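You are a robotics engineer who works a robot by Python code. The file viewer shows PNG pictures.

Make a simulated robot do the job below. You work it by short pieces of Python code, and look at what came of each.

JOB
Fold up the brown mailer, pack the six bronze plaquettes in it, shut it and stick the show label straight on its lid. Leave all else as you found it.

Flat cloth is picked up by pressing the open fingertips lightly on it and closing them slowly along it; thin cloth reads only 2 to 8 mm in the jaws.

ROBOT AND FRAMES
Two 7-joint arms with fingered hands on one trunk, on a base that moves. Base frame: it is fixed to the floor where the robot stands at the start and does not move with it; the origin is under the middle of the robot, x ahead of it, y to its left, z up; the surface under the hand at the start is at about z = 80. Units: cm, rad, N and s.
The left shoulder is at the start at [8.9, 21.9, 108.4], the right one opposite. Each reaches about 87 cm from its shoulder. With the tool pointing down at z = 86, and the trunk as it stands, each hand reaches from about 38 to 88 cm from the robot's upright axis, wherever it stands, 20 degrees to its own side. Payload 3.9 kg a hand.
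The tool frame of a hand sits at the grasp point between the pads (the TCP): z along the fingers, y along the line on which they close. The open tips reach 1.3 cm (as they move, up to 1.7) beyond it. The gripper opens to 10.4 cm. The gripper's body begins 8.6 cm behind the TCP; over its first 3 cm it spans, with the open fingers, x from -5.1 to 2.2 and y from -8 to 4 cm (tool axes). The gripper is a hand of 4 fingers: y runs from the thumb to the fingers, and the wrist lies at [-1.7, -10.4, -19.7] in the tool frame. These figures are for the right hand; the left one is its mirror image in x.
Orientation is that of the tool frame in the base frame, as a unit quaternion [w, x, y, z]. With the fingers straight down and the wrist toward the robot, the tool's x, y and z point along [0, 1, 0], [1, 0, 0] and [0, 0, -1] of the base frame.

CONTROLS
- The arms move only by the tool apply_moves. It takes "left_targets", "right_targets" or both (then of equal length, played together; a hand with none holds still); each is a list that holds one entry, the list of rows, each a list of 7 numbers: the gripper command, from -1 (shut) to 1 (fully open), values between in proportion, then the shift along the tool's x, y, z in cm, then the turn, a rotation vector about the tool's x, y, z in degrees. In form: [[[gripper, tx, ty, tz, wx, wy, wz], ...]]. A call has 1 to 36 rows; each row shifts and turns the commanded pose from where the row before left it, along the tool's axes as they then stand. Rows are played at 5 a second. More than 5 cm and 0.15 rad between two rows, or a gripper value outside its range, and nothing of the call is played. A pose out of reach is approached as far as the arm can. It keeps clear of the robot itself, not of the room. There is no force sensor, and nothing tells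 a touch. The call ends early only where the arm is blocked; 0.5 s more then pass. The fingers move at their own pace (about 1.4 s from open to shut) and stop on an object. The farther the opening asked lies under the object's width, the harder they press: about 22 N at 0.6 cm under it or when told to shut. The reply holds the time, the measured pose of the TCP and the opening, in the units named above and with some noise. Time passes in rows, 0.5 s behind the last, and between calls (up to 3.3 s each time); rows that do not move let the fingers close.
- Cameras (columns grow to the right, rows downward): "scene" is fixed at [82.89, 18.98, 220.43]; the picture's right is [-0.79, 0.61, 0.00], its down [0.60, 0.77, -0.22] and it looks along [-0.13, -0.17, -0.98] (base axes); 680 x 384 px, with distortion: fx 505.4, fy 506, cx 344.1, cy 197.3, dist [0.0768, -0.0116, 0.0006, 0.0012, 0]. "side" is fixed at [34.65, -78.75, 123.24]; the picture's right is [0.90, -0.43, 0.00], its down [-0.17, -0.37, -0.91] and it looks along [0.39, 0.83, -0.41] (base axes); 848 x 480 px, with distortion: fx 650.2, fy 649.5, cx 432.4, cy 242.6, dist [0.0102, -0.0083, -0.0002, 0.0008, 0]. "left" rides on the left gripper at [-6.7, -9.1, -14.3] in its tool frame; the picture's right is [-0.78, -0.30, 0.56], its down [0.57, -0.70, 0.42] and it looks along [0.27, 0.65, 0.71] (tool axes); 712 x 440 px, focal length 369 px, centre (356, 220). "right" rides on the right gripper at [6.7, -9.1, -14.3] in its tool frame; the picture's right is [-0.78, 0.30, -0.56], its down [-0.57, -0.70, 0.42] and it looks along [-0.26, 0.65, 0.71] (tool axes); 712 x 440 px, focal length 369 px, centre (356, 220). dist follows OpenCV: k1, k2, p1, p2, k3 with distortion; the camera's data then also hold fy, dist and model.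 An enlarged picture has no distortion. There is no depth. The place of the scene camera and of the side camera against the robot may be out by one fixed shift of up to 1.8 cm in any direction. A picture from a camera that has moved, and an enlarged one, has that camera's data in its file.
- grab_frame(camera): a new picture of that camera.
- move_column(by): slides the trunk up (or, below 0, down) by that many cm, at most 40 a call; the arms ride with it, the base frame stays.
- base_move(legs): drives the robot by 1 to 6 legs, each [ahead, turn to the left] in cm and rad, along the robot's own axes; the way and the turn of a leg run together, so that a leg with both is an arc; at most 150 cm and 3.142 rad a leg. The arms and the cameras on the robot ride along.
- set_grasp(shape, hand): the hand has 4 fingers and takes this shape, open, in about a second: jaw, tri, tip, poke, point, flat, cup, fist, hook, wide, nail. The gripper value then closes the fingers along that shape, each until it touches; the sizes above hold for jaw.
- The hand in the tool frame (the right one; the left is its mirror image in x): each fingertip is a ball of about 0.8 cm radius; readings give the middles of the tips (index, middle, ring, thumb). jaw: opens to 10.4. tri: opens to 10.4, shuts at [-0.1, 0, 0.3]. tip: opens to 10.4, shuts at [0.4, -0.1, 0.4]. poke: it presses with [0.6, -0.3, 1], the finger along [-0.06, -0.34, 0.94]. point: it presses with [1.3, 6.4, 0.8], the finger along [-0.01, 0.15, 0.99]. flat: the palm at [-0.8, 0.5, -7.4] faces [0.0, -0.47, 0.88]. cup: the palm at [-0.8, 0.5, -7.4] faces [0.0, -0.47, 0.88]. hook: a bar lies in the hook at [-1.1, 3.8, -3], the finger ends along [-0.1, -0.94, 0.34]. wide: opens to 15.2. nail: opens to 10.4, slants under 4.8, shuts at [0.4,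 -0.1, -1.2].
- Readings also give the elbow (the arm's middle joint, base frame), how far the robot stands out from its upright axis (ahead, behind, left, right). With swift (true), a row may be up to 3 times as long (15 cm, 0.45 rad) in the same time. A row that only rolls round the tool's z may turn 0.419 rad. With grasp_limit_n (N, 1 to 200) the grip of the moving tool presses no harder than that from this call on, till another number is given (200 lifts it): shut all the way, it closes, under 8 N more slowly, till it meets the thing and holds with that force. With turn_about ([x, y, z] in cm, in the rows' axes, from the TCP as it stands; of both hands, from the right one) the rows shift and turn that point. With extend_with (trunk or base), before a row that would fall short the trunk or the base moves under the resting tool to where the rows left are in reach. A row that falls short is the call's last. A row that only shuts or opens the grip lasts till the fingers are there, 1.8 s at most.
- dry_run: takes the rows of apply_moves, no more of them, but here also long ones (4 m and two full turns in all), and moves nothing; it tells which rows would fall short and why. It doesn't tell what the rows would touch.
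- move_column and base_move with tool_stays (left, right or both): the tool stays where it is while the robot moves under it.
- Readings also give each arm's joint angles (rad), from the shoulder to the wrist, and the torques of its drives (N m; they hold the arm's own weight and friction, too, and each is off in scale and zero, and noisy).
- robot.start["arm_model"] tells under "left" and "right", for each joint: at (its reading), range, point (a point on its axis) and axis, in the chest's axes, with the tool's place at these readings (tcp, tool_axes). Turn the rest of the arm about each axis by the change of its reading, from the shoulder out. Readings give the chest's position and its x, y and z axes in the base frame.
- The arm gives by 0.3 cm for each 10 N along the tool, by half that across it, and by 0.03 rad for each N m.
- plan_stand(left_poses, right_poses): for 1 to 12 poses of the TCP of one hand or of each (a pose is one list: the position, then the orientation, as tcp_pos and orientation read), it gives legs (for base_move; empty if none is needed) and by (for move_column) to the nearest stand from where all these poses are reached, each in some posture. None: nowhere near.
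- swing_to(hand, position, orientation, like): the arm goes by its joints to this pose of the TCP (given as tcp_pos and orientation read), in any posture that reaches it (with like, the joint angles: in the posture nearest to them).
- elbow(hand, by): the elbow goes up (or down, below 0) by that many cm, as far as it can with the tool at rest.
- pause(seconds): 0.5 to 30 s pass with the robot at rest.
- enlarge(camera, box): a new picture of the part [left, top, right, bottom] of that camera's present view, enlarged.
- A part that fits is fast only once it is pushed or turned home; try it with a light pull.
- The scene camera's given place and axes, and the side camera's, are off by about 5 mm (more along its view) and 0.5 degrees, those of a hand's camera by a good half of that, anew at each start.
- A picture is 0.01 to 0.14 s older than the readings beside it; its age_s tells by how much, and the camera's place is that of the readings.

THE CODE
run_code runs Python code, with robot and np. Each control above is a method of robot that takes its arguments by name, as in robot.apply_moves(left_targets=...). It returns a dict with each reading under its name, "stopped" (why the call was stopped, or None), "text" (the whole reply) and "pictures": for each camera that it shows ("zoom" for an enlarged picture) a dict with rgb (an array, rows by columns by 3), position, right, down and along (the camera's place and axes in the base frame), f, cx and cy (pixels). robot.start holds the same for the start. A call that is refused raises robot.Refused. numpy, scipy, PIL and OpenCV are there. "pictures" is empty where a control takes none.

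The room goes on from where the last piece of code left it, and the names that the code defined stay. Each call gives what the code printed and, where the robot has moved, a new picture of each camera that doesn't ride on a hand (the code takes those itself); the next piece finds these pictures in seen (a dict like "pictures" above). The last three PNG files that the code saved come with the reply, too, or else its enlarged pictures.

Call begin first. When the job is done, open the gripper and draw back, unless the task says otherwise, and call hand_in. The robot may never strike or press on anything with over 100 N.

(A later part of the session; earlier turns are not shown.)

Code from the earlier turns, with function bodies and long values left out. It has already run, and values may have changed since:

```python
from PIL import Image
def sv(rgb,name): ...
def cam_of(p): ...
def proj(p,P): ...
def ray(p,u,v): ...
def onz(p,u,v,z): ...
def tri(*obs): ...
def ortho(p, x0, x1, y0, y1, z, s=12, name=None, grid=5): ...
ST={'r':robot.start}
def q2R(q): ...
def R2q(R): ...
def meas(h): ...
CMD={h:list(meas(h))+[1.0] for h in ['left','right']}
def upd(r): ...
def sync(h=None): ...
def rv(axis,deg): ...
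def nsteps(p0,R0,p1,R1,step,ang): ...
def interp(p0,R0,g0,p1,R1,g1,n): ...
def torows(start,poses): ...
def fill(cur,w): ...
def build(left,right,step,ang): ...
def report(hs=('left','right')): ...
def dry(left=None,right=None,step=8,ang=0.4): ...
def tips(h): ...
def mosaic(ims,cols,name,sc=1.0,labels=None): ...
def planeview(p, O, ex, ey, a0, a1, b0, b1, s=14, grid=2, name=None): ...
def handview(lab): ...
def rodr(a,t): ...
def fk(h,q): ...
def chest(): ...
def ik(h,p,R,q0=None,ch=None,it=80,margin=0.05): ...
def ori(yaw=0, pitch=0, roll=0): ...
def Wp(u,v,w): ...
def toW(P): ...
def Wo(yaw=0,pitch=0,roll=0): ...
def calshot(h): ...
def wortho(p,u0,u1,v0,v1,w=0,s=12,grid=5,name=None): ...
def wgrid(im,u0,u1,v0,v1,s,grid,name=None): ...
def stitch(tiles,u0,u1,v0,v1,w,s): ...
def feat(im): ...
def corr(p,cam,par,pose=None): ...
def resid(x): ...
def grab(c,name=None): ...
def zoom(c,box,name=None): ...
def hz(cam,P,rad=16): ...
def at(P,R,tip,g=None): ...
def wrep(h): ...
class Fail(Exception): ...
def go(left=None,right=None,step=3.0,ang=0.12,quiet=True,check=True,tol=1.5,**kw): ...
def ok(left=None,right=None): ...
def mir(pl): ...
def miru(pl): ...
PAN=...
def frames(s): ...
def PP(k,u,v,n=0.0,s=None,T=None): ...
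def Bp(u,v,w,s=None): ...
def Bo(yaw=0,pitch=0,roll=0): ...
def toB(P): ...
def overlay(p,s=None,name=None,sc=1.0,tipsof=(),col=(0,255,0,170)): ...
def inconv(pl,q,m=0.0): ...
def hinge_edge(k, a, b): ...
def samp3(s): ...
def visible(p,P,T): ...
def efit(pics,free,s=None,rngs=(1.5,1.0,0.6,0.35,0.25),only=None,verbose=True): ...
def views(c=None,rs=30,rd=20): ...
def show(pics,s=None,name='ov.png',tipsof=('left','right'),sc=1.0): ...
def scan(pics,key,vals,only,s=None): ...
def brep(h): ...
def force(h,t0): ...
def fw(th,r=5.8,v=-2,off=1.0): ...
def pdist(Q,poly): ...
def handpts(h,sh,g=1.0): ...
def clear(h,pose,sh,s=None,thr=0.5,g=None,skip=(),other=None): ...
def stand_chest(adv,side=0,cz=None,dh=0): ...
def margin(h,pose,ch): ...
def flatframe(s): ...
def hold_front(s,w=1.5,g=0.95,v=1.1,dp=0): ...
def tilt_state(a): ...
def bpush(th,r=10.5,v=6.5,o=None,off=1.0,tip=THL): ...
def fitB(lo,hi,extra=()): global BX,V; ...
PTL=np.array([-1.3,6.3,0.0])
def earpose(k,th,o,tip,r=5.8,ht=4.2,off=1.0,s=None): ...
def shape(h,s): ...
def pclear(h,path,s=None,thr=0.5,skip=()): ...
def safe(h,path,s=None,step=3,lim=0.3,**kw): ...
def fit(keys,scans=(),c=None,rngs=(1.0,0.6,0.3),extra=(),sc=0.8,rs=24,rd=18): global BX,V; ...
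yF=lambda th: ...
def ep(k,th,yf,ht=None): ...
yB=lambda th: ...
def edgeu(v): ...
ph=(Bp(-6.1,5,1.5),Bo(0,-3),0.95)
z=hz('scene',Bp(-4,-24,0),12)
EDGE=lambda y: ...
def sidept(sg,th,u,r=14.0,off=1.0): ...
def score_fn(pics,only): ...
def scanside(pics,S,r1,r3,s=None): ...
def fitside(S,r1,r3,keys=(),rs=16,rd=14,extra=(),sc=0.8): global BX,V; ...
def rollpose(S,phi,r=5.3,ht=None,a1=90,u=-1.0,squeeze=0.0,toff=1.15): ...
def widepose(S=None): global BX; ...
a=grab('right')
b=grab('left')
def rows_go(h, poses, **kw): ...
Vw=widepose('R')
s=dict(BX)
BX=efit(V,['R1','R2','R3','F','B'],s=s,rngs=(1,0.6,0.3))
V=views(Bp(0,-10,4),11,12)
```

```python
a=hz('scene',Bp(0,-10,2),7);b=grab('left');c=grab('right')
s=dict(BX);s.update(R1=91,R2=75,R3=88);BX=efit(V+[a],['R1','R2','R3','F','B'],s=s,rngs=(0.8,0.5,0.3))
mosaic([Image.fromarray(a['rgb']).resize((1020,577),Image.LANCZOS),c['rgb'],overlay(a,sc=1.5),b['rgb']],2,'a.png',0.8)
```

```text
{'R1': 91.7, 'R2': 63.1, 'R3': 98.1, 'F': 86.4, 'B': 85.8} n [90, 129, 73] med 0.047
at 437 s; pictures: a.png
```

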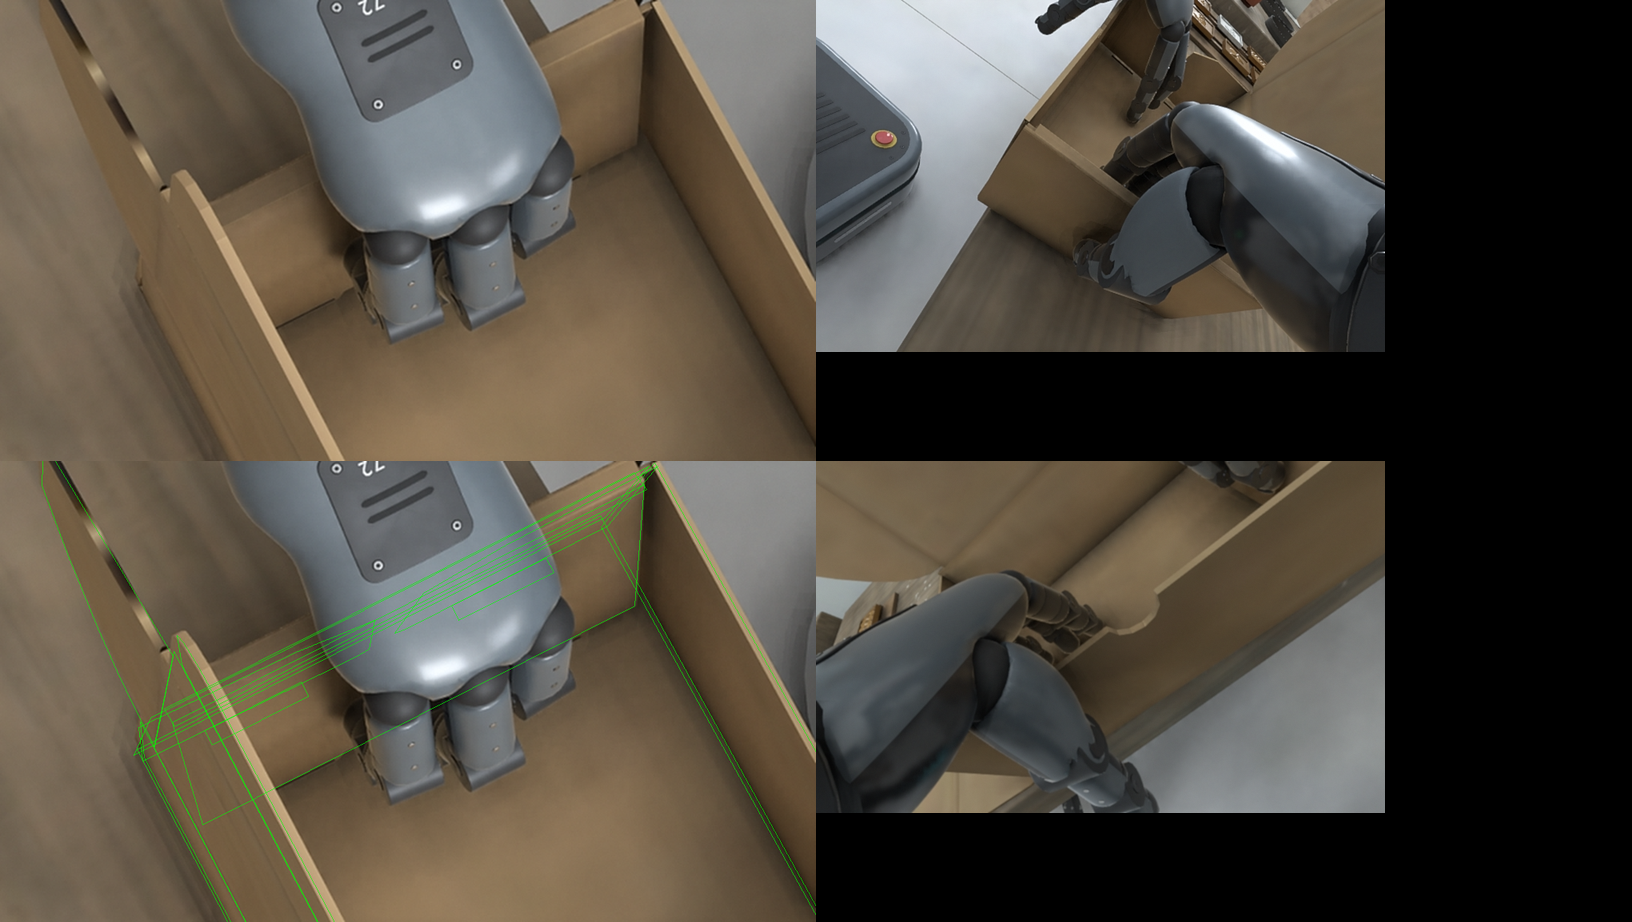

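```python
go(right=[(None,None,-1)],grasp_limit_n=200)
for k in range(3):
    upd(robot.pause(seconds=1.5));print(ST['r']['right_width'],ST['r']['right_fingertips'])
brep('right')
a=hz('scene',Bp(0,-10,2),7);sv(a['rgb'],'a.png')
```

```text
2.44 [[0.87, 2.21, 0.41], [-1.11, 2.24, 0.4], [-3.11, 2.18, 0.05], [0.05, -1.38, 0.01]]
2.41 [[0.87, 2.21, 0.41], [-1.11, 2.24, 0.4], [-3.14, 2.08, 0.02], [-0.03, -1.3, 0.12]]
2.41 [[0.87, 2.12, 0.34], [-1.11, 2.24, 0.4], [-3.14, 2.08, 0.02], [-0.03, -1.3, 0.12]]
right tcpB [ -1.16 -11.86   3.41] err [-0.16  0.29  0.25] w 2.41 tipsB [[-2.0, -9.7, 3.1], [-0.1, -9.6, 3.0], [2.0, -9.8, 3.4], [-1.1, -13.2, 3.3]]
at 442 s; pictures: scene, side, a.png
```

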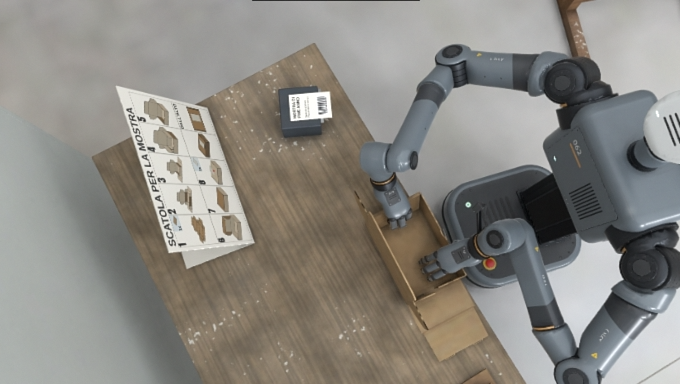

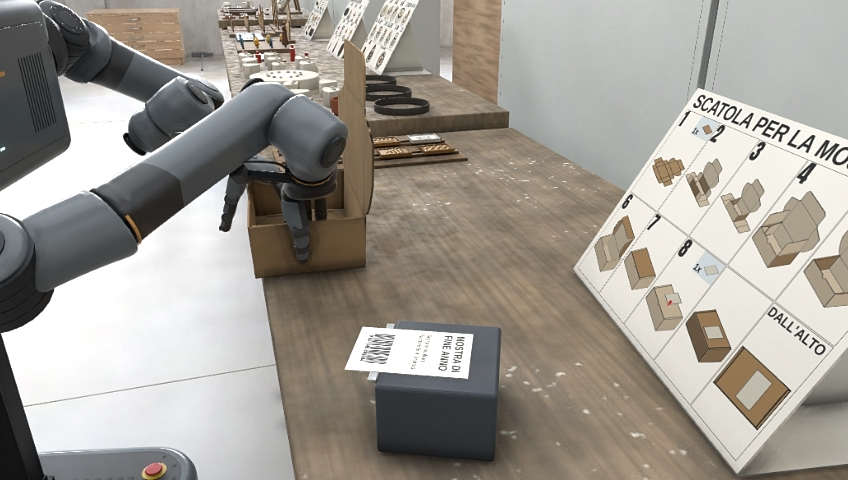

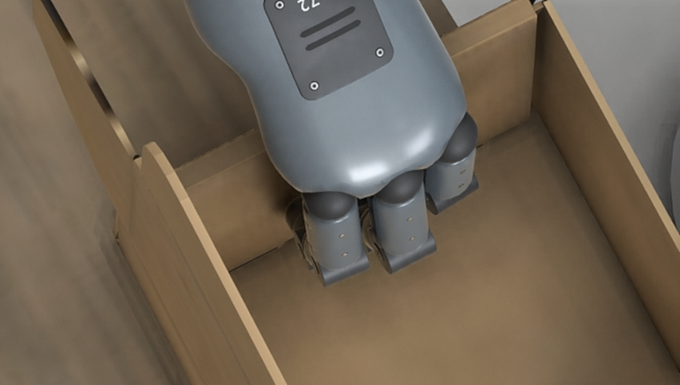

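```python
def wst(h='right'): print(ST['r'][h+'_width'],toB(tips(h)).round(2).tolist(),'err',((meas(h)[0]-CMD[h][0])@frames(BX)['base'][0]).round(2))
go(right=[(Bp(-1,-11.4,3.3),Bo(90,0),-0.35)]);go(right=[(None,)]);wst()
a=hz('scene',Bp(0,-10,2),7)
go(right=[(Bp(-1,-11.2,1.85),)],step=0.5);wst()
go(right=[(Bp(-1,-11.6,1.85),None,-1)]);go(right=[(None,)]);wst()
go(right=[(Bp(-1,-12.0,2.4),)],step=0.2);wst()
b=hz('scene',Bp(0,-10,2),7)
mosaic([a['rgb'],b['rgb']],2,'a.png')
```

```text
3.5 [[-1.87, -8.88, 2.75], [0.15, -8.89, 2.88], [2.18, -9.14, 3.25], [-0.95, -13.43, 3.1]] err [ 0.04 -0.09 -0.13]
3.45 [[-1.93, -8.81, 1.59], [0.09, -8.83, 1.73], [2.14, -9.02, 1.97], [-1.08, -13.45, 1.95]] err [-0.03 -0.22  0.17]
2.29 [[-1.88, -9.96, 1.66], [0.06, -9.94, 1.63], [2.04, -9.97, 1.9], [-1.04, -13.31, 1.8]] err [-0.05 -0.21  0.04]
1.65 [[-1.86, -10.52, 1.98], [-0.01, -10.48, 1.94], [2.08, -10.48, 2.22], [-1.1, -13.06, 2.15]] err [-0.07 -0.02 -0.14]
at 449 s; pictures: scene, side, a.png
```

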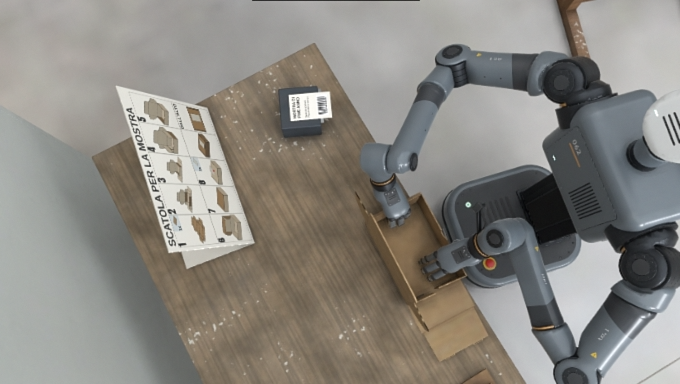

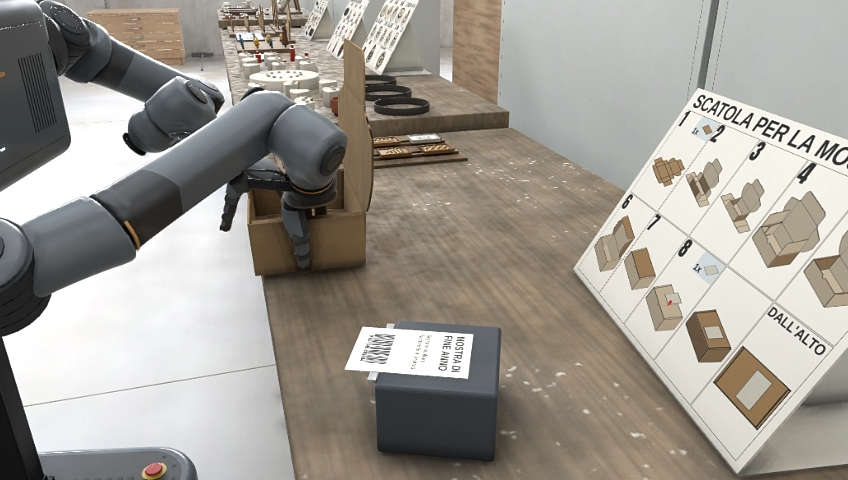

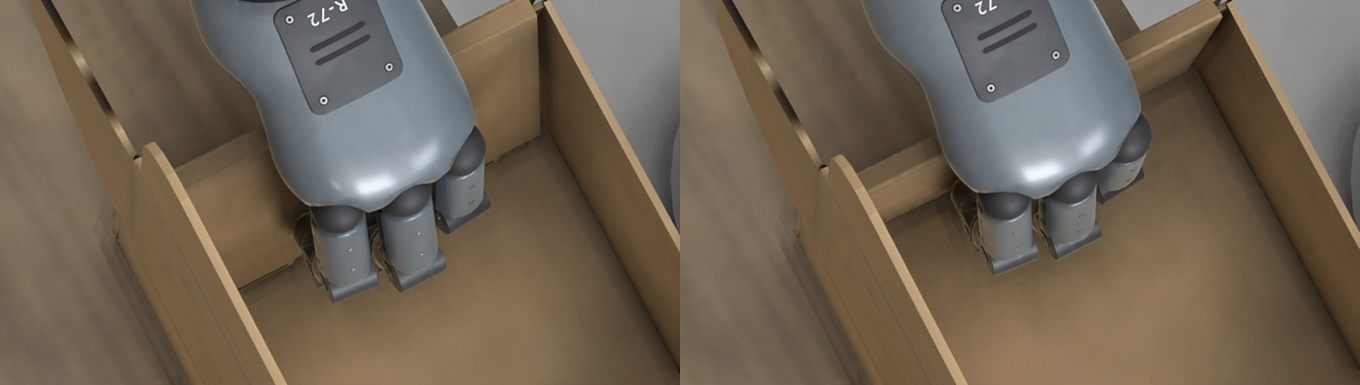

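```python
go(right=[(Bp(-1,-12.1,2.6),)],step=0.2);upd(robot.pause(seconds=1));wst()
go(right=[(Bp(-1,-12.0,1.9),)],step=0.2);upd(robot.pause(seconds=1));wst()
go(right=[(Bp(-1,-11.9,2.2),None,-0.5)]);go(right=[(None,)]);wst()
a=hz('scene',Bp(0,-10,2),7)
go(right=[(Bp(-1,-11.2,2.6),None,-0.1)]);go(right=[(None,)]);wst()
b=hz('scene',Bp(0,-10,2),7)
mosaic([a['rgb'],b['rgb']],2,'a.png')
```

```text
0.91 [[-1.85, -11.05, 2.04], [0.1, -11.02, 2.02], [2.04, -10.84, 2.39], [-1.0, -13.06, 2.3]] err [ 0.   -0.12 -0.25]
0.87 [[-1.81, -11.1, 1.64], [0.12, -10.96, 1.53], [2.05, -10.78, 1.91], [-0.97, -13.06, 1.64]] err [ 0.01 -0.15 -0.04]
2.6 [[-1.8, -9.68, 1.73], [0.2, -9.63, 1.86], [2.17, -9.73, 2.17], [-0.89, -13.93, 1.84]] err [ 0.1   0.12 -0.04]
4.41 [[-1.88, -7.77, 2.14], [0.16, -7.79, 2.2], [2.29, -7.83, 2.58], [-0.91, -14.11, 2.36]] err [ 0.09  0.3  -0.  ]
at 455 s; pictures: scene, side, a.png
```

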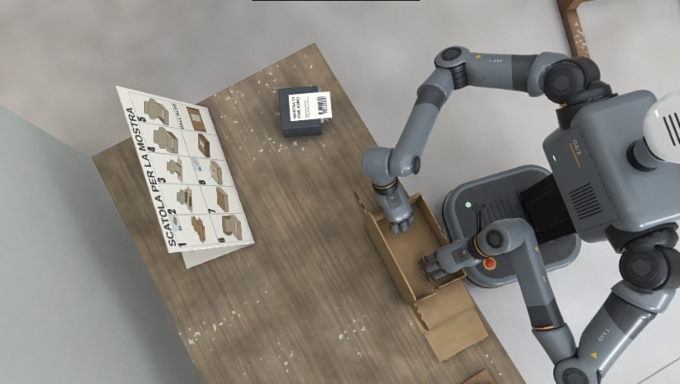

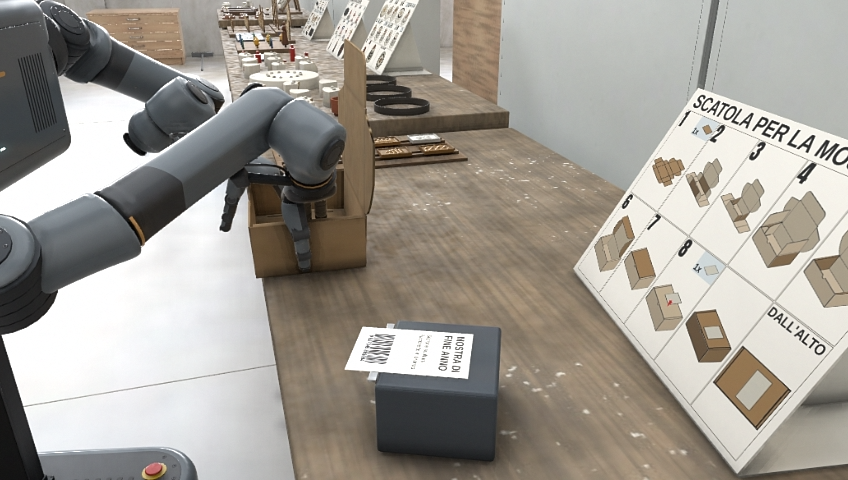

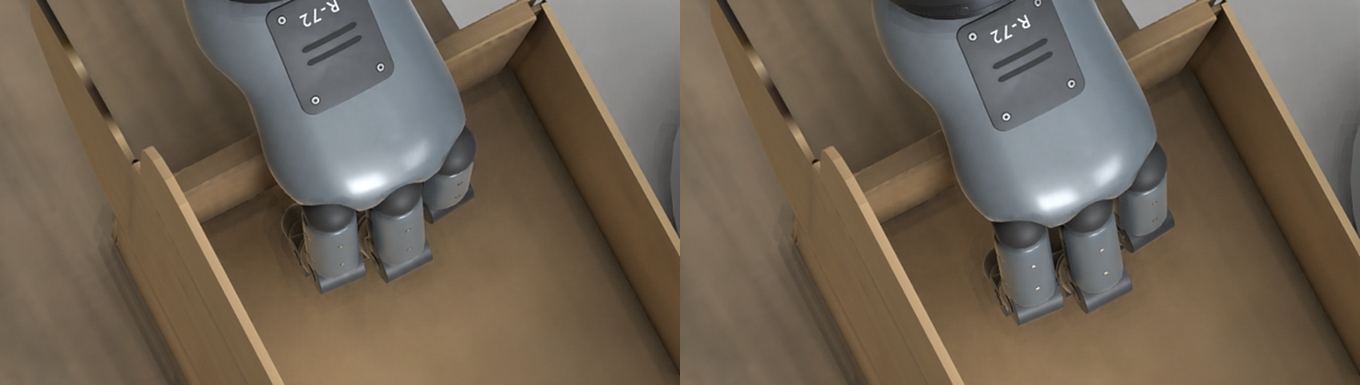

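```python
go(right=[(Bp(-1,-11.8,2.6),None,0.1)]);go(right=[(Bp(-1,-11.8,12),)],step=1.5)
safe('right',[(Bp(-6,-28,18),Bo(60,0))])
BX.update(R1=90,R2=90,R3=90)
widepose()
fit(['u','v','yaw','F','B','Lid','R1','R2','R3'],rs=16,rd=14)
a=hz('scene',Bp(0,-10,2),7);mosaic([a['rgb'],overlay(a)],2,'a.png')
```

```text
{'u': -5.88, 'v': 0.8, 'yaw': 10.2} n [170, 138] med 0.049
{'u': -5.94, 'v': 0.73, 'yaw': 10.0, 'F': 86.9, 'B': 85.3, 'Lid': 3.3, 'R1': 90.9, 'R2': 83.6, 'R3': 95.5} n [196, 154] med 0.048
at 459 s; pictures: scene, side, ov.png, a.png
```

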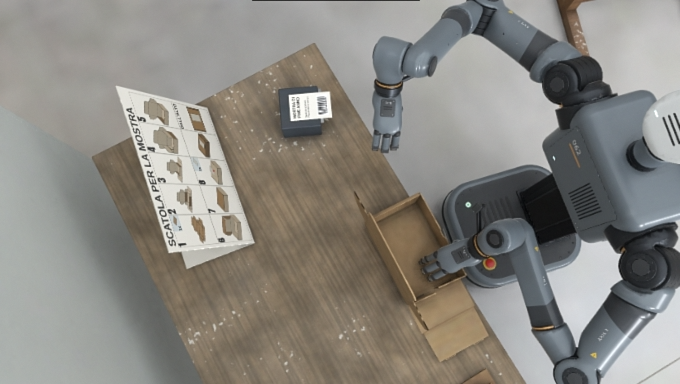

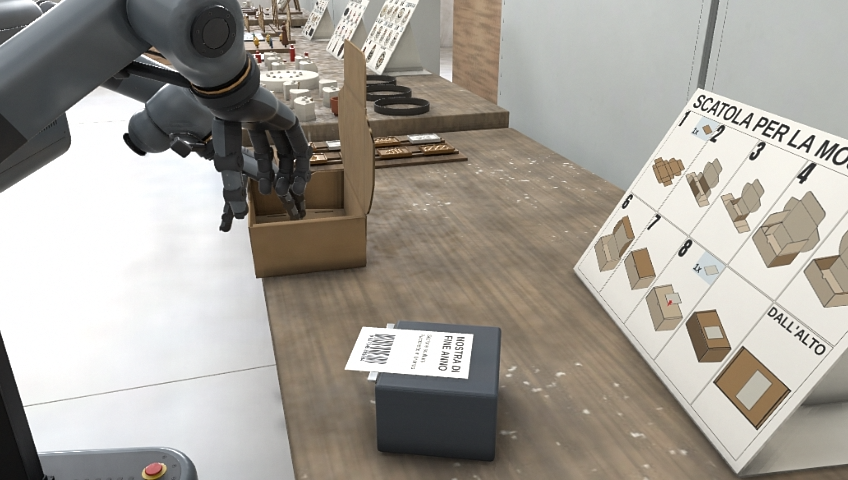

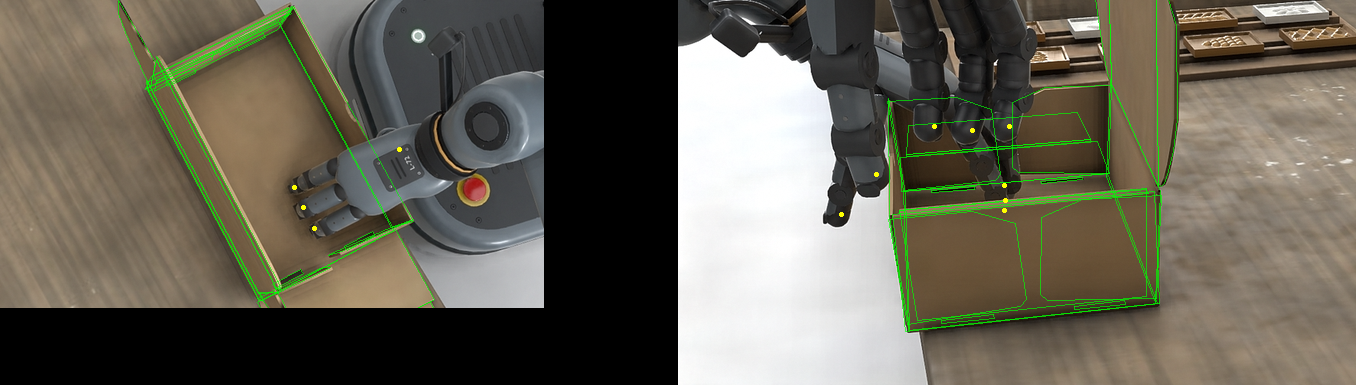

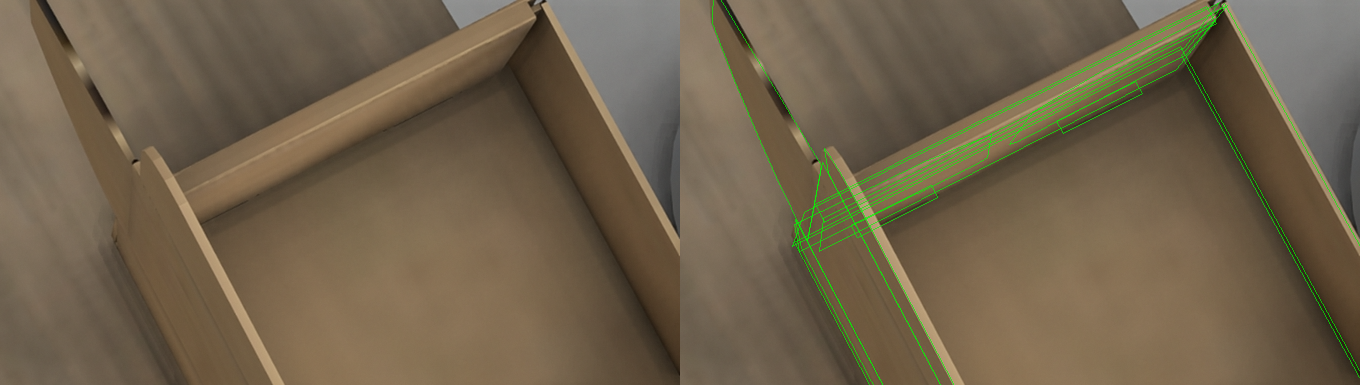

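```python
BX.update(R1=90.5,R2=88,R3=91.5)
go(left=[(CMD['left'][0]+[0,0,3],)],step=1)
go(left=[(Bp(-8.3,5,3.6),Bo(0,0),0.0)],step=1)
go(left=[(None,None,-1)],grasp_limit_n=15);go(left=[(None,)])
go(left=[(CMD['left'][0]+Bp(-1.2,0,0.1)-Bp(0,0,0),Bo(5,0))],step=0.4,ang=0.03)
go(left=[(None,None,-0.3)]);go(left=[(None,None,0.2)])
BX['u']-=1;BX['yaw']+=6
fit(['u','v','yaw','F','B','Lid'],rngs=(2.5,1.5,1,0.6,0.3),rs=26)
print([(v,round(edgeu(v),1)) for v in (-12,0,12,20,26.5,29)])
```

```text
{'u': -7.89, 'v': 0.77, 'yaw': 12.7, 'F': 87.8, 'B': 84.4, 'Lid': 4.2} n [247, 143] med 0.039
[(-12, -5.7), (0, -5.8), (12, -5.9), (20, -5.9), (26.5, -6.0), (29, -6.0)]
at 468 s; pictures: scene, side, ov.png
```

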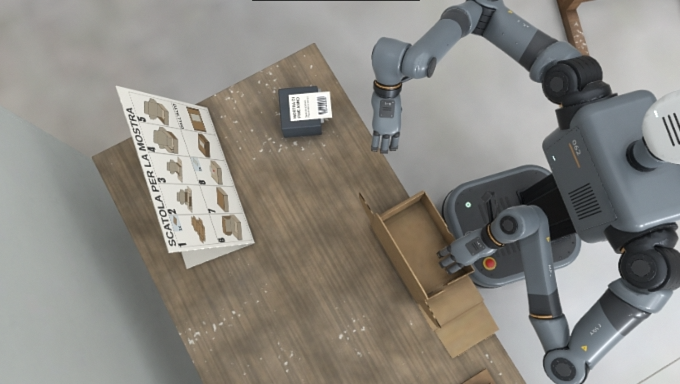

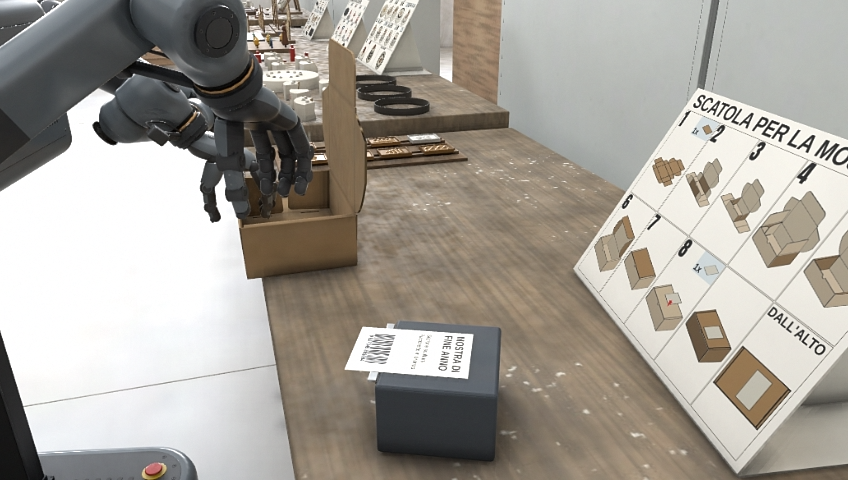

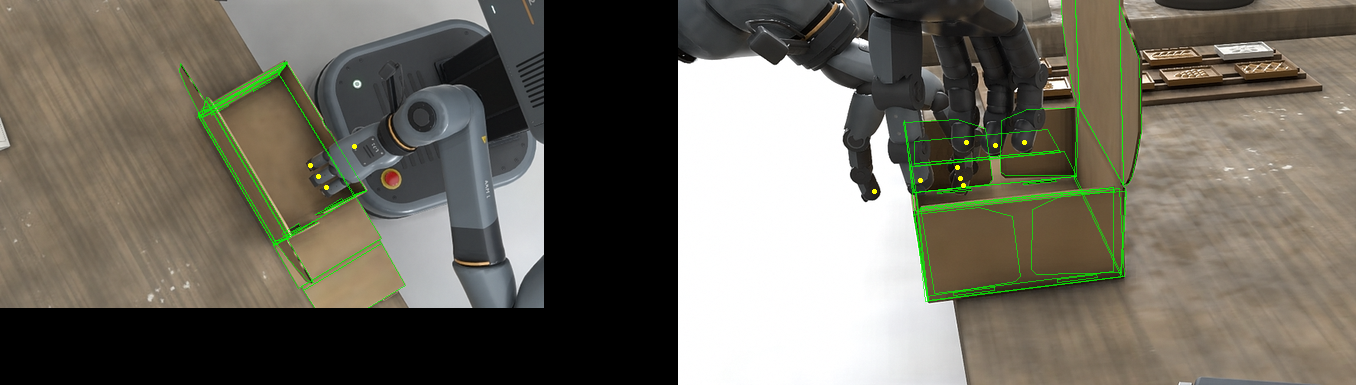

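```python
go(left=[(Bp(-8.2,6,3.6),Bo(2,0),0.0)],step=1)
go(left=[(None,None,-1)]);go(left=[(None,)])
go(left=[(CMD['left'][0]+Bp(-0.7,0,0.1)-Bp(0,0,0),Bo(6,0))],step=0.4,ang=0.03)
go(left=[(None,None,-0.3)]);go(left=[(None,None,0.2)])
BX['u']-=1;BX['yaw']+=2
fit(['u','v','yaw','F','B','Lid'],rngs=(2.5,1.5,1,0.6,0.3),rs=26)
print([(v,round(edgeu(v),1)) for v in (-12,0,12,20,26.5,29)])
go(left=[(CMD['left'][0]+[0,0,8],)],step=2)
upd(robot.base_move(legs=[[-8,0]],tool_stays='both'));upd(robot.move_column(by=4,tool_stays='both'));sync()
safe('left',[(Bp(-6,26,15),Bo(-45,10))]);shape('left','point')
ph=(Bp(-6.1,-4.5,1.5),Bo(0,-3),0.95)
safe('right',[(Bp(-6,-12,14),Bo(10,-3),0.95),(ph[0]+[0,0,11],ph[1],0.95),(ph[0]+[0,0,1.2],)],lim=-0.05)
go(right=[(ph[0]+[0,0,-1.2],)],step=0.5);brep('right')
fit(['u','v','yaw','F','B','Lid'],rs=26)
z=hz('scene',Bp(-4,24,0),12)
planeview(z,Bp(0,0,0),Bp(0,-1,0)-Bp(0,0,0),Bp(-1,0,0)-Bp(0,0,0),-38,-10,-10,14,20,2,'a.png')
```

```text
Traceback (most recent call last):
  File "code75", line 2, in <module>
    go(left=[(Bp(-8.2,6,3.6),Bo(2,0),0.0)],step=1)
    ~~^^^^^^^^^^^^^^^^^^^^^^^^^^^^^^^^^^^^^^^^^^^^
  File "code16", line 9, in go
    if 'every row is in reach' not in r['text']: raise Fail(f'DRY n={len(idx)} '+r['text'].split('\n')[0]+' | '+' '.join(l for l in r['text'].split('\n')[1:] if 'short' in l))
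                                                 ^^^^^^^^^^^^^^^^^^^^^^^^^^^^^^^^^^^^^^^^^^^^^^^^^^^^^^^^^^^^^^^^^^^^^^^^^^^^^^^^^^^^^^^^^^^^^^^^^^^^^^^^^^^^^^^^^^^^^^^^^^^^^^
Fail: DRY n=2 left hand would fall short: row 1, 2 (row 1: joint 4, 6 at its end (1 is at the shoulder); short by 0.6 cm and 0.0 rad; another posture of the arm reaches the last pose; with extend_with the robot looks for a place from which the rows are in reach) |
at 468 s; pictures: scene, side
```

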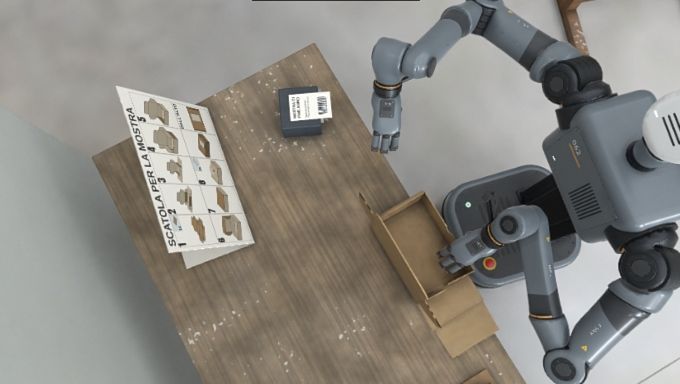

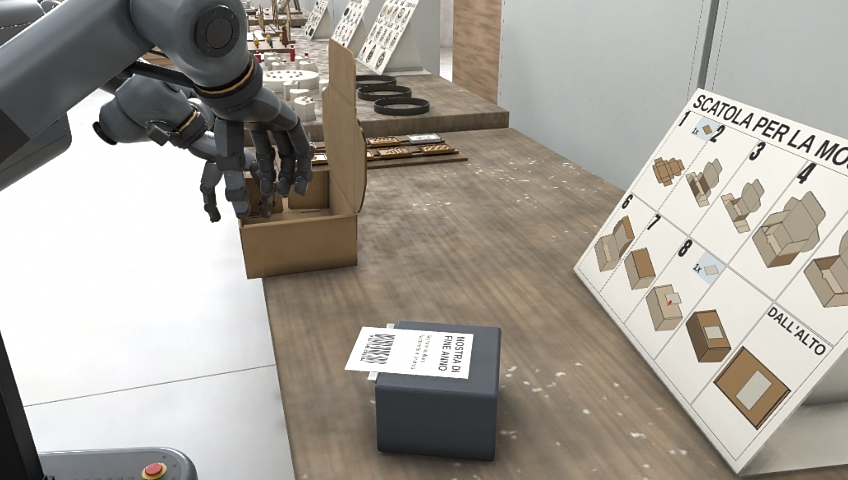

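```python
upd(robot.base_move(legs=[[-9,0]],tool_stays='both'));upd(robot.move_column(by=4,tool_stays='both'));report();sync()
go(left=[(Bp(-8.2,6,3.6),Bo(2,0),0.0)],step=1)
go(left=[(None,None,-1)]);go(left=[(None,)])
go(left=[(CMD['left'][0]+Bp(-0.7,0,0.1)-Bp(0,0,0),Bo(6,0))],step=0.4,ang=0.03)
go(left=[(None,None,-0.3)]);go(left=[(None,None,0.2)])
BX['u']-=1;BX['yaw']+=2
fit(['u','v','yaw','F','B','Lid'],rngs=(2.5,1.5,1,0.6,0.3),rs=26)
print([(v,round(edgeu(v),1)) for v in (-12,0,12,20,26.5,29)])
go(left=[(CMD['left'][0]+[0,0,8],)],step=2)
safe('left',[(Bp(-4,26,13),Bo(-55,5))]);shape('left','point')
ph=(Bp(-6.1,-4.5,1.5),Bo(0,-3),0.95)
safe('right',[(Bp(-6,-12,14),Bo(10,-3),0.95),(ph[0]+[0,0,11],ph[1],0.95),(ph[0]+[0,0,1.2],)],lim=-0.05)
go(right=[(ph[0]+[0,0,-1.2],)],step=0.5);brep('right')
fit(['u','v','yaw','F','B','Lid'],rs=26)
z=hz('scene',Bp(-4,24,0),12)
planeview(z,Bp(0,0,0),Bp(0,-1,0)-Bp(0,0,0),Bp(-1,0,0)-Bp(0,0,0),-38,-10,-10,14,20,2,'a.png')
```

```text
left tcp [50.26 24.96 83.63] err [-0.17  0.11 -0.07] rot err [ 0.1 -0.2  0.2] w 6.14 q [ 0.71  0.73 -1.13  2.21  0.3  -1.76  1.63]
right tcp [47.74 -8.31 97.77] err [ 0.06 -0.05 -0.23] rot err [ 0.   0.4 -0.1] w 5.61 q [ 0.7   1.04 -0.27  1.71  1.66 -1.53 -0.62]
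{'u': -8.5, 'v': 2.01, 'yaw': 21.9, 'F': 88.5, 'B': 84.7, 'Lid': 3.7} n [245, 152] med 0.038
[(-12, -7.4), (0, -5.6), (12, -3.7), (20, -2.4), (26.5, -1.4), (29, -1.0)]
Traceback (most recent call last):
  File "code76", line 11, in <module>
    safe('left',[(Bp(-4,26,13),Bo(-55,5))]);shape('left','point')
    ~~~~^^^^^^^^^^^^^^^^^^^^^^^^^^^^^^^^^^^
  File "code43", line 13, in safe
    go(**{h:path},step=step,**kw)
    ~~^^^^^^^^^^^^^^^^^^^^^^^^^^^
  File "code16", line 9, in go
    if 'every row is in reach' not in r['text']: raise Fail(f'DRY n={len(idx)} '+r['text'].split('\n')[0]+' | '+' '.join(l for l in r['text'].split('\n')[1:] if 'short' in l))
                                                 ^^^^^^^^^^^^^^^^^^^^^^^^^^^^^^^^^^^^^^^^^^^^^^^^^^^^^^^^^^^^^^^^^^^^^^^^^^^^^^^^^^^^^^^^^^^^^^^^^^^^^^^^^^^^^^^^^^^^^^^^^^^^^^
Fail: DRY n=8 left hand would fall short: row 7, 8 (row 7: the arm would meet the robot's body; short by 1.3 cm and 0.052 rad; another posture of the arm reaches the last pose; with extend_with the robot looks for a place from which the rows are in reach) |
at 480 s; pictures: scene, side, ov.png
```

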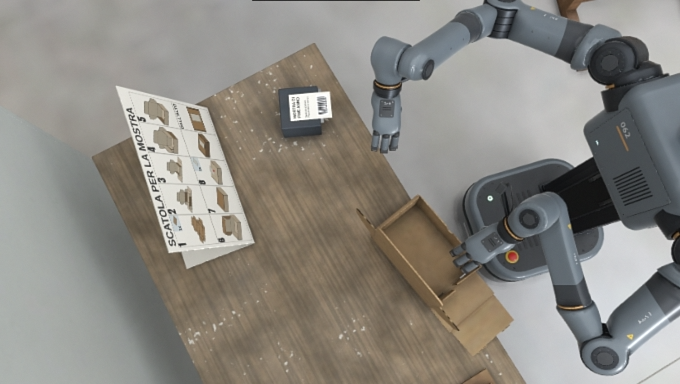

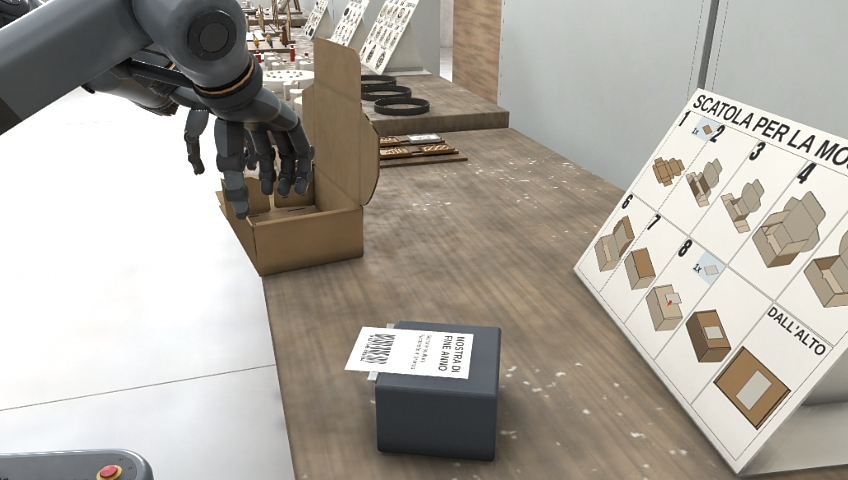

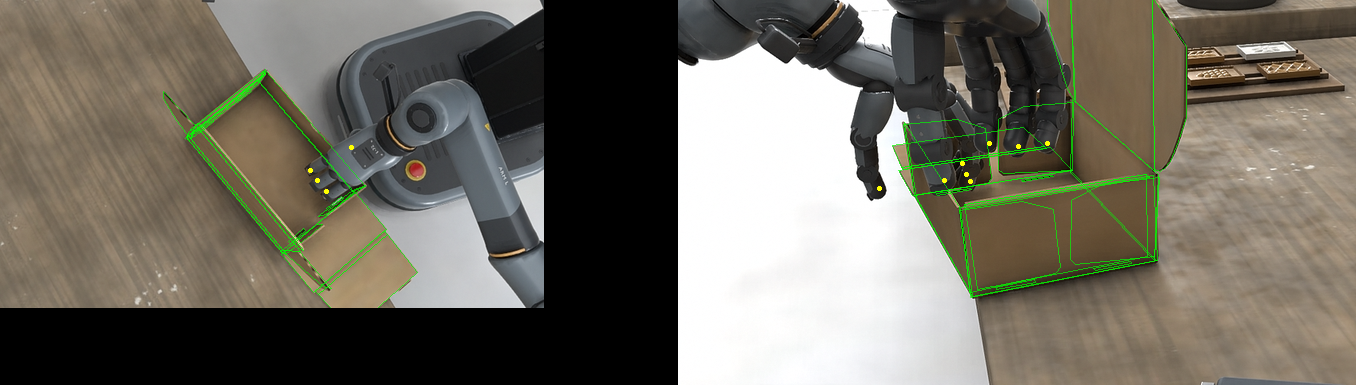

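```python
r=upd(robot.base_move(legs=[[0,0.28]],tool_stays='both'));print(r['stopped'],r['robot x, y, heading']);report();sync()
print(toB(chest()[0]),toB(ST['r']['left_elbow']),toB(ST['r']['right_elbow']))
path=[(Bp(-3,26,12),Bo(-60,5))];print(ok(left=path))
safe('left',path);shape('left','point')
ph=(Bp(-6.1,-4.5,1.5),Bo(0,-3),0.95)
safe('right',[(Bp(-6,-12,14),Bo(10,-3),0.95),(ph[0]+[0,0,11],ph[1],0.95),(ph[0]+[0,0,1.2],)],lim=-0.05)
go(right=[(ph[0]+[0,0,-1.2],)],step=0.5);brep('right')
fit(['u','v','yaw','F','B','Lid'],rs=26)
```

```text
None [2.76, 36.24, -0.092]
left tcp [49.09 26.05 91.84] err [ 0.04 -0.03  0.14] rot err [ 0.2  0.2 -0.2] w 6.15 q [ 0.97  0.42 -1.12  2.1   0.45 -1.9   1.55]
right tcp [47.72 -8.5  97.84] err [-0.02 -0.19  0.07] rot err [-0.  -0.1  0.1] w 5.61 q [ 0.08  1.27  0.3   1.87  1.78 -1.5  -0.63]
[-53.91  17.81  33.28] [-17.53  41.07  20.03] [-48.31 -33.31  25.85]
OK
right tcpB [-6.08 -4.49  1.57] err [0.02 0.01 1.27] w 9.64 tipsB [[-0.6, -3.3, 1.2], [-0.3, -5.6, 1.2], [-0.3, -8.0, 1.4], [-12.0, -4.5, 1.6]]
{'u': -8.47, 'v': 2.02, 'yaw': 21.9, 'F': 88.1, 'B': 84.9, 'Lid': 3.6} n [245, 136] med 0.04
at 492 s; pictures: scene, side, ov.png
```

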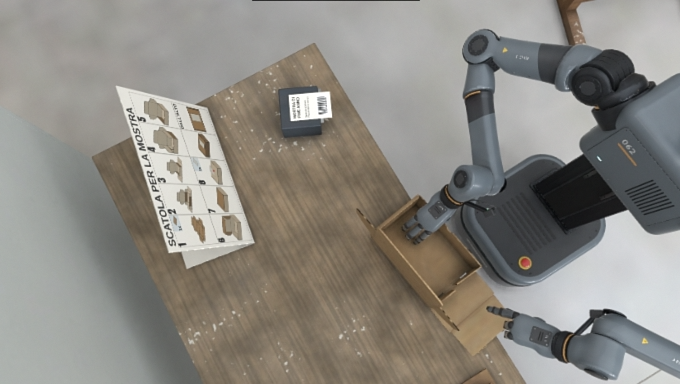

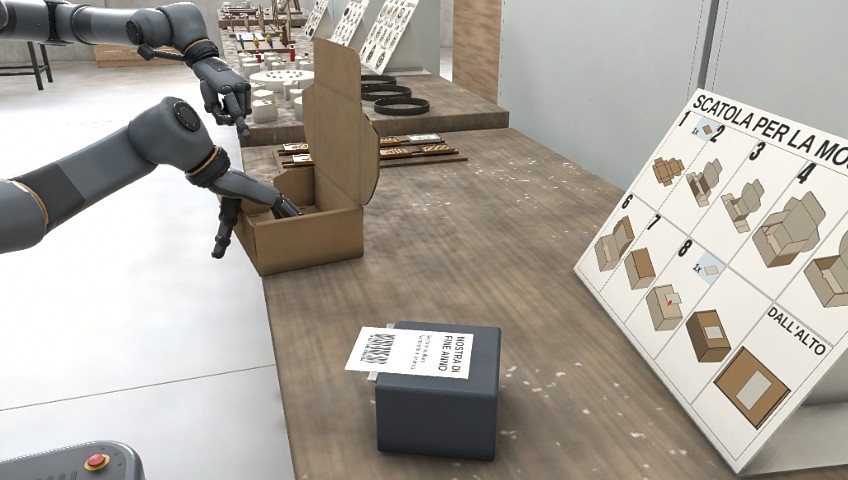

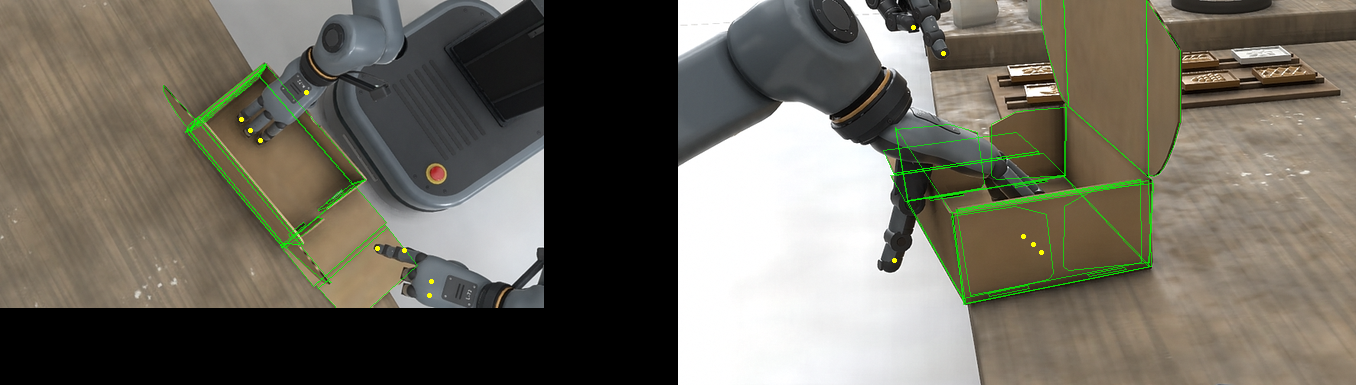

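```python
Rl=Bo(-45,55)
pre=[at(Bp(-11,30,8),Bo(-55,30),PTL),at(Bp(-12,31,2),Rl,PTL),at(Bp(-11,30,-2.6),Rl,PTL),at(Bp(-5.3,26.5,-2.6),Rl,PTL)]
print(pclear('left',pre),ok(left=pre))
ths=[(0,-5.3),(8,-5.3),(15,-5),(25,-4.5),(40,-4),(50,-3.5),(60,-3),(70,-3),(80,-3),(90,-3),(96,-3)]
up=[at(sidept(1,th,u),Bo(-45-max(0,th-30)*0.25,55-max(0,th-30)*0.3),PTL) for th,u in ths]
for (th,u),ps in zip(ths,up):
    st=dict(BX);st['L1']=min(th,90);print(th,clear('left',ps,'point',st,other=('right',CMD['right'],'jaw')))
print(ok(left=pre+up))
safe('left',pre,step=1.5,lim=0)
go(left=up[:5],step=0.7);brep('left')
fitside('L',(10,50),(0,60),['F','B','Lid'],rs=20)
```

```text
{'idx-L3': 0.5} OK
0 {'idx-L3': -0.9, 'idxTip-L3': 0.0}
8 {'idx-L3': -1.0, 'idxTip-L3': 0.0}
15 {'idx-L3': -0.7, 'idxTip-L3': 0.0}
25 {'idx-L3': -0.2, 'idxTip-L3': 0.0}
40 {'idxTip-L3': 0.0, 'idx-L3': 0.1}
50 {'idxTip-L3': 0.0, 'idx-L3': 0.2}
60 {'idxTip-L3': 0.0, 'idx-L3': 0.3}
70 {'idxTip-L3': 0.0, 'idx-L3': 0.4}
80 {'idxTip-L3': 0.0}
90 {'idxTip-L3': 0.0}
96 {'idx-L3': -0.8, 'idxTip-L3': -0.5}
OK
left tcpB [-5.78 27.62  3.37] err [-0.12  0.07 -0.07] w 0.01 tipsB [[-4.1, 24.0, 8.2], [-8.3, 32.0, 6.2], [-7.2, 33.6, 6.4], [-7.4, 26.4, 7.3]]
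{'u': -8.36, 'v': 2.06, 'yaw': 21.9, 'L1': 35.7, 'L2': 2.8, 'L3': 5.6, 'F': 88.2, 'B': 85.3, 'Lid': 3.1} n [227, 144] med 0.035
at 503 s; pictures: scene, side, ov.png
```

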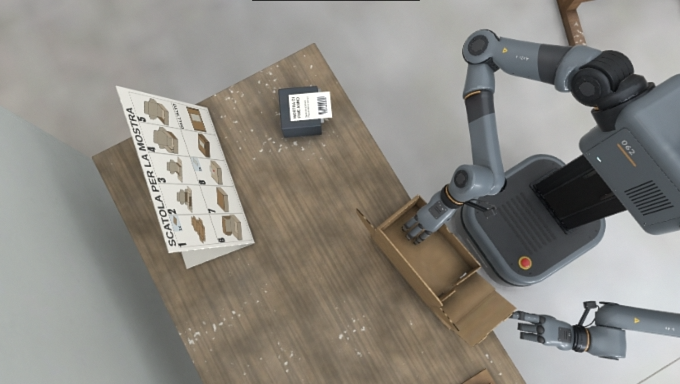

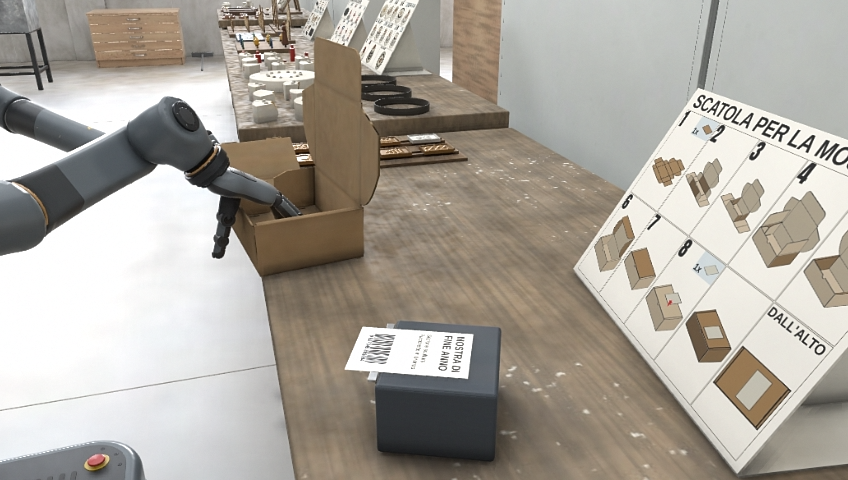

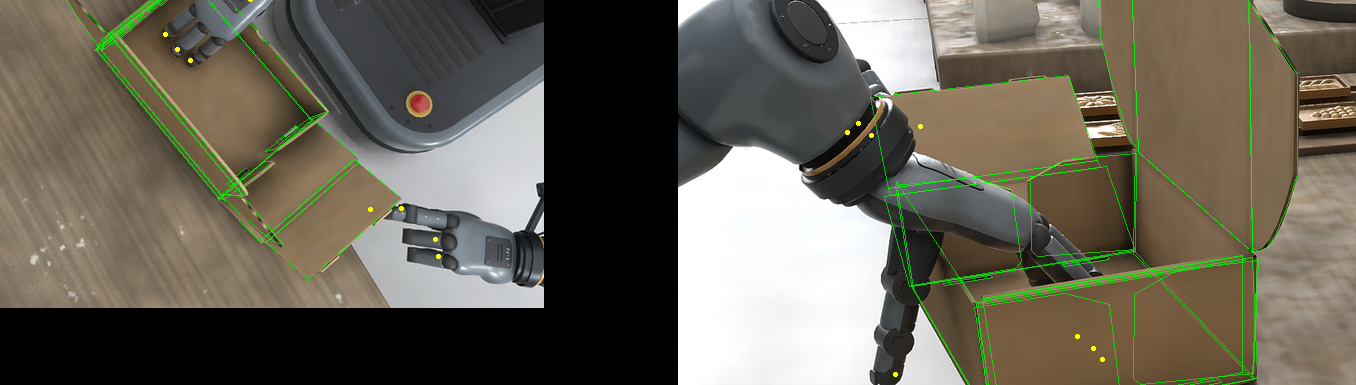

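```python
go(left=up[5:8],step=0.7)
fitside('L',(50,80),(0,60),['F','B','Lid','BL','FL'],rs=18);ov1=Image.open('ov.png').copy()
if abs(BX['L1']-64)<9:
    go(left=up[8:],step=0.7);brep('left')
    fitside('L',(70,94),(0,60),['F','B','Lid'],rs=18)
mosaic([ov1,Image.open('ov.png')],1,'a.png')
import os;os.remove('ov.png')
```

```text
{'u': -8.38, 'v': 2.08, 'yaw': 22.0, 'L1': 64.8, 'L2': 8.6, 'L3': 4.1, 'F': 88.6, 'B': 85.1, 'Lid': 3.4, 'BL': 87.5, 'FL': 93.8} n [209, 153] med 0.036
left tcpB [-4.54 17.07 10.55] err [-0.15 -0.04 -0.02] w 9.62 tipsB [[-3.2, 12.0, 14.1], [-5.5, 21.0, 14.7], [-4.0, 22.3, 15.0], [-5.8, 15.3, 14.4]]
{'u': -8.37, 'v': 2.12, 'yaw': 21.9, 'L1': 89.6, 'L2': 0.1, 'L3': 15.5, 'F': 88.4, 'B': 85.0, 'Lid': 3.6} n [161, 157] med 0.045
at 508 s; pictures: scene, side, a.png
```

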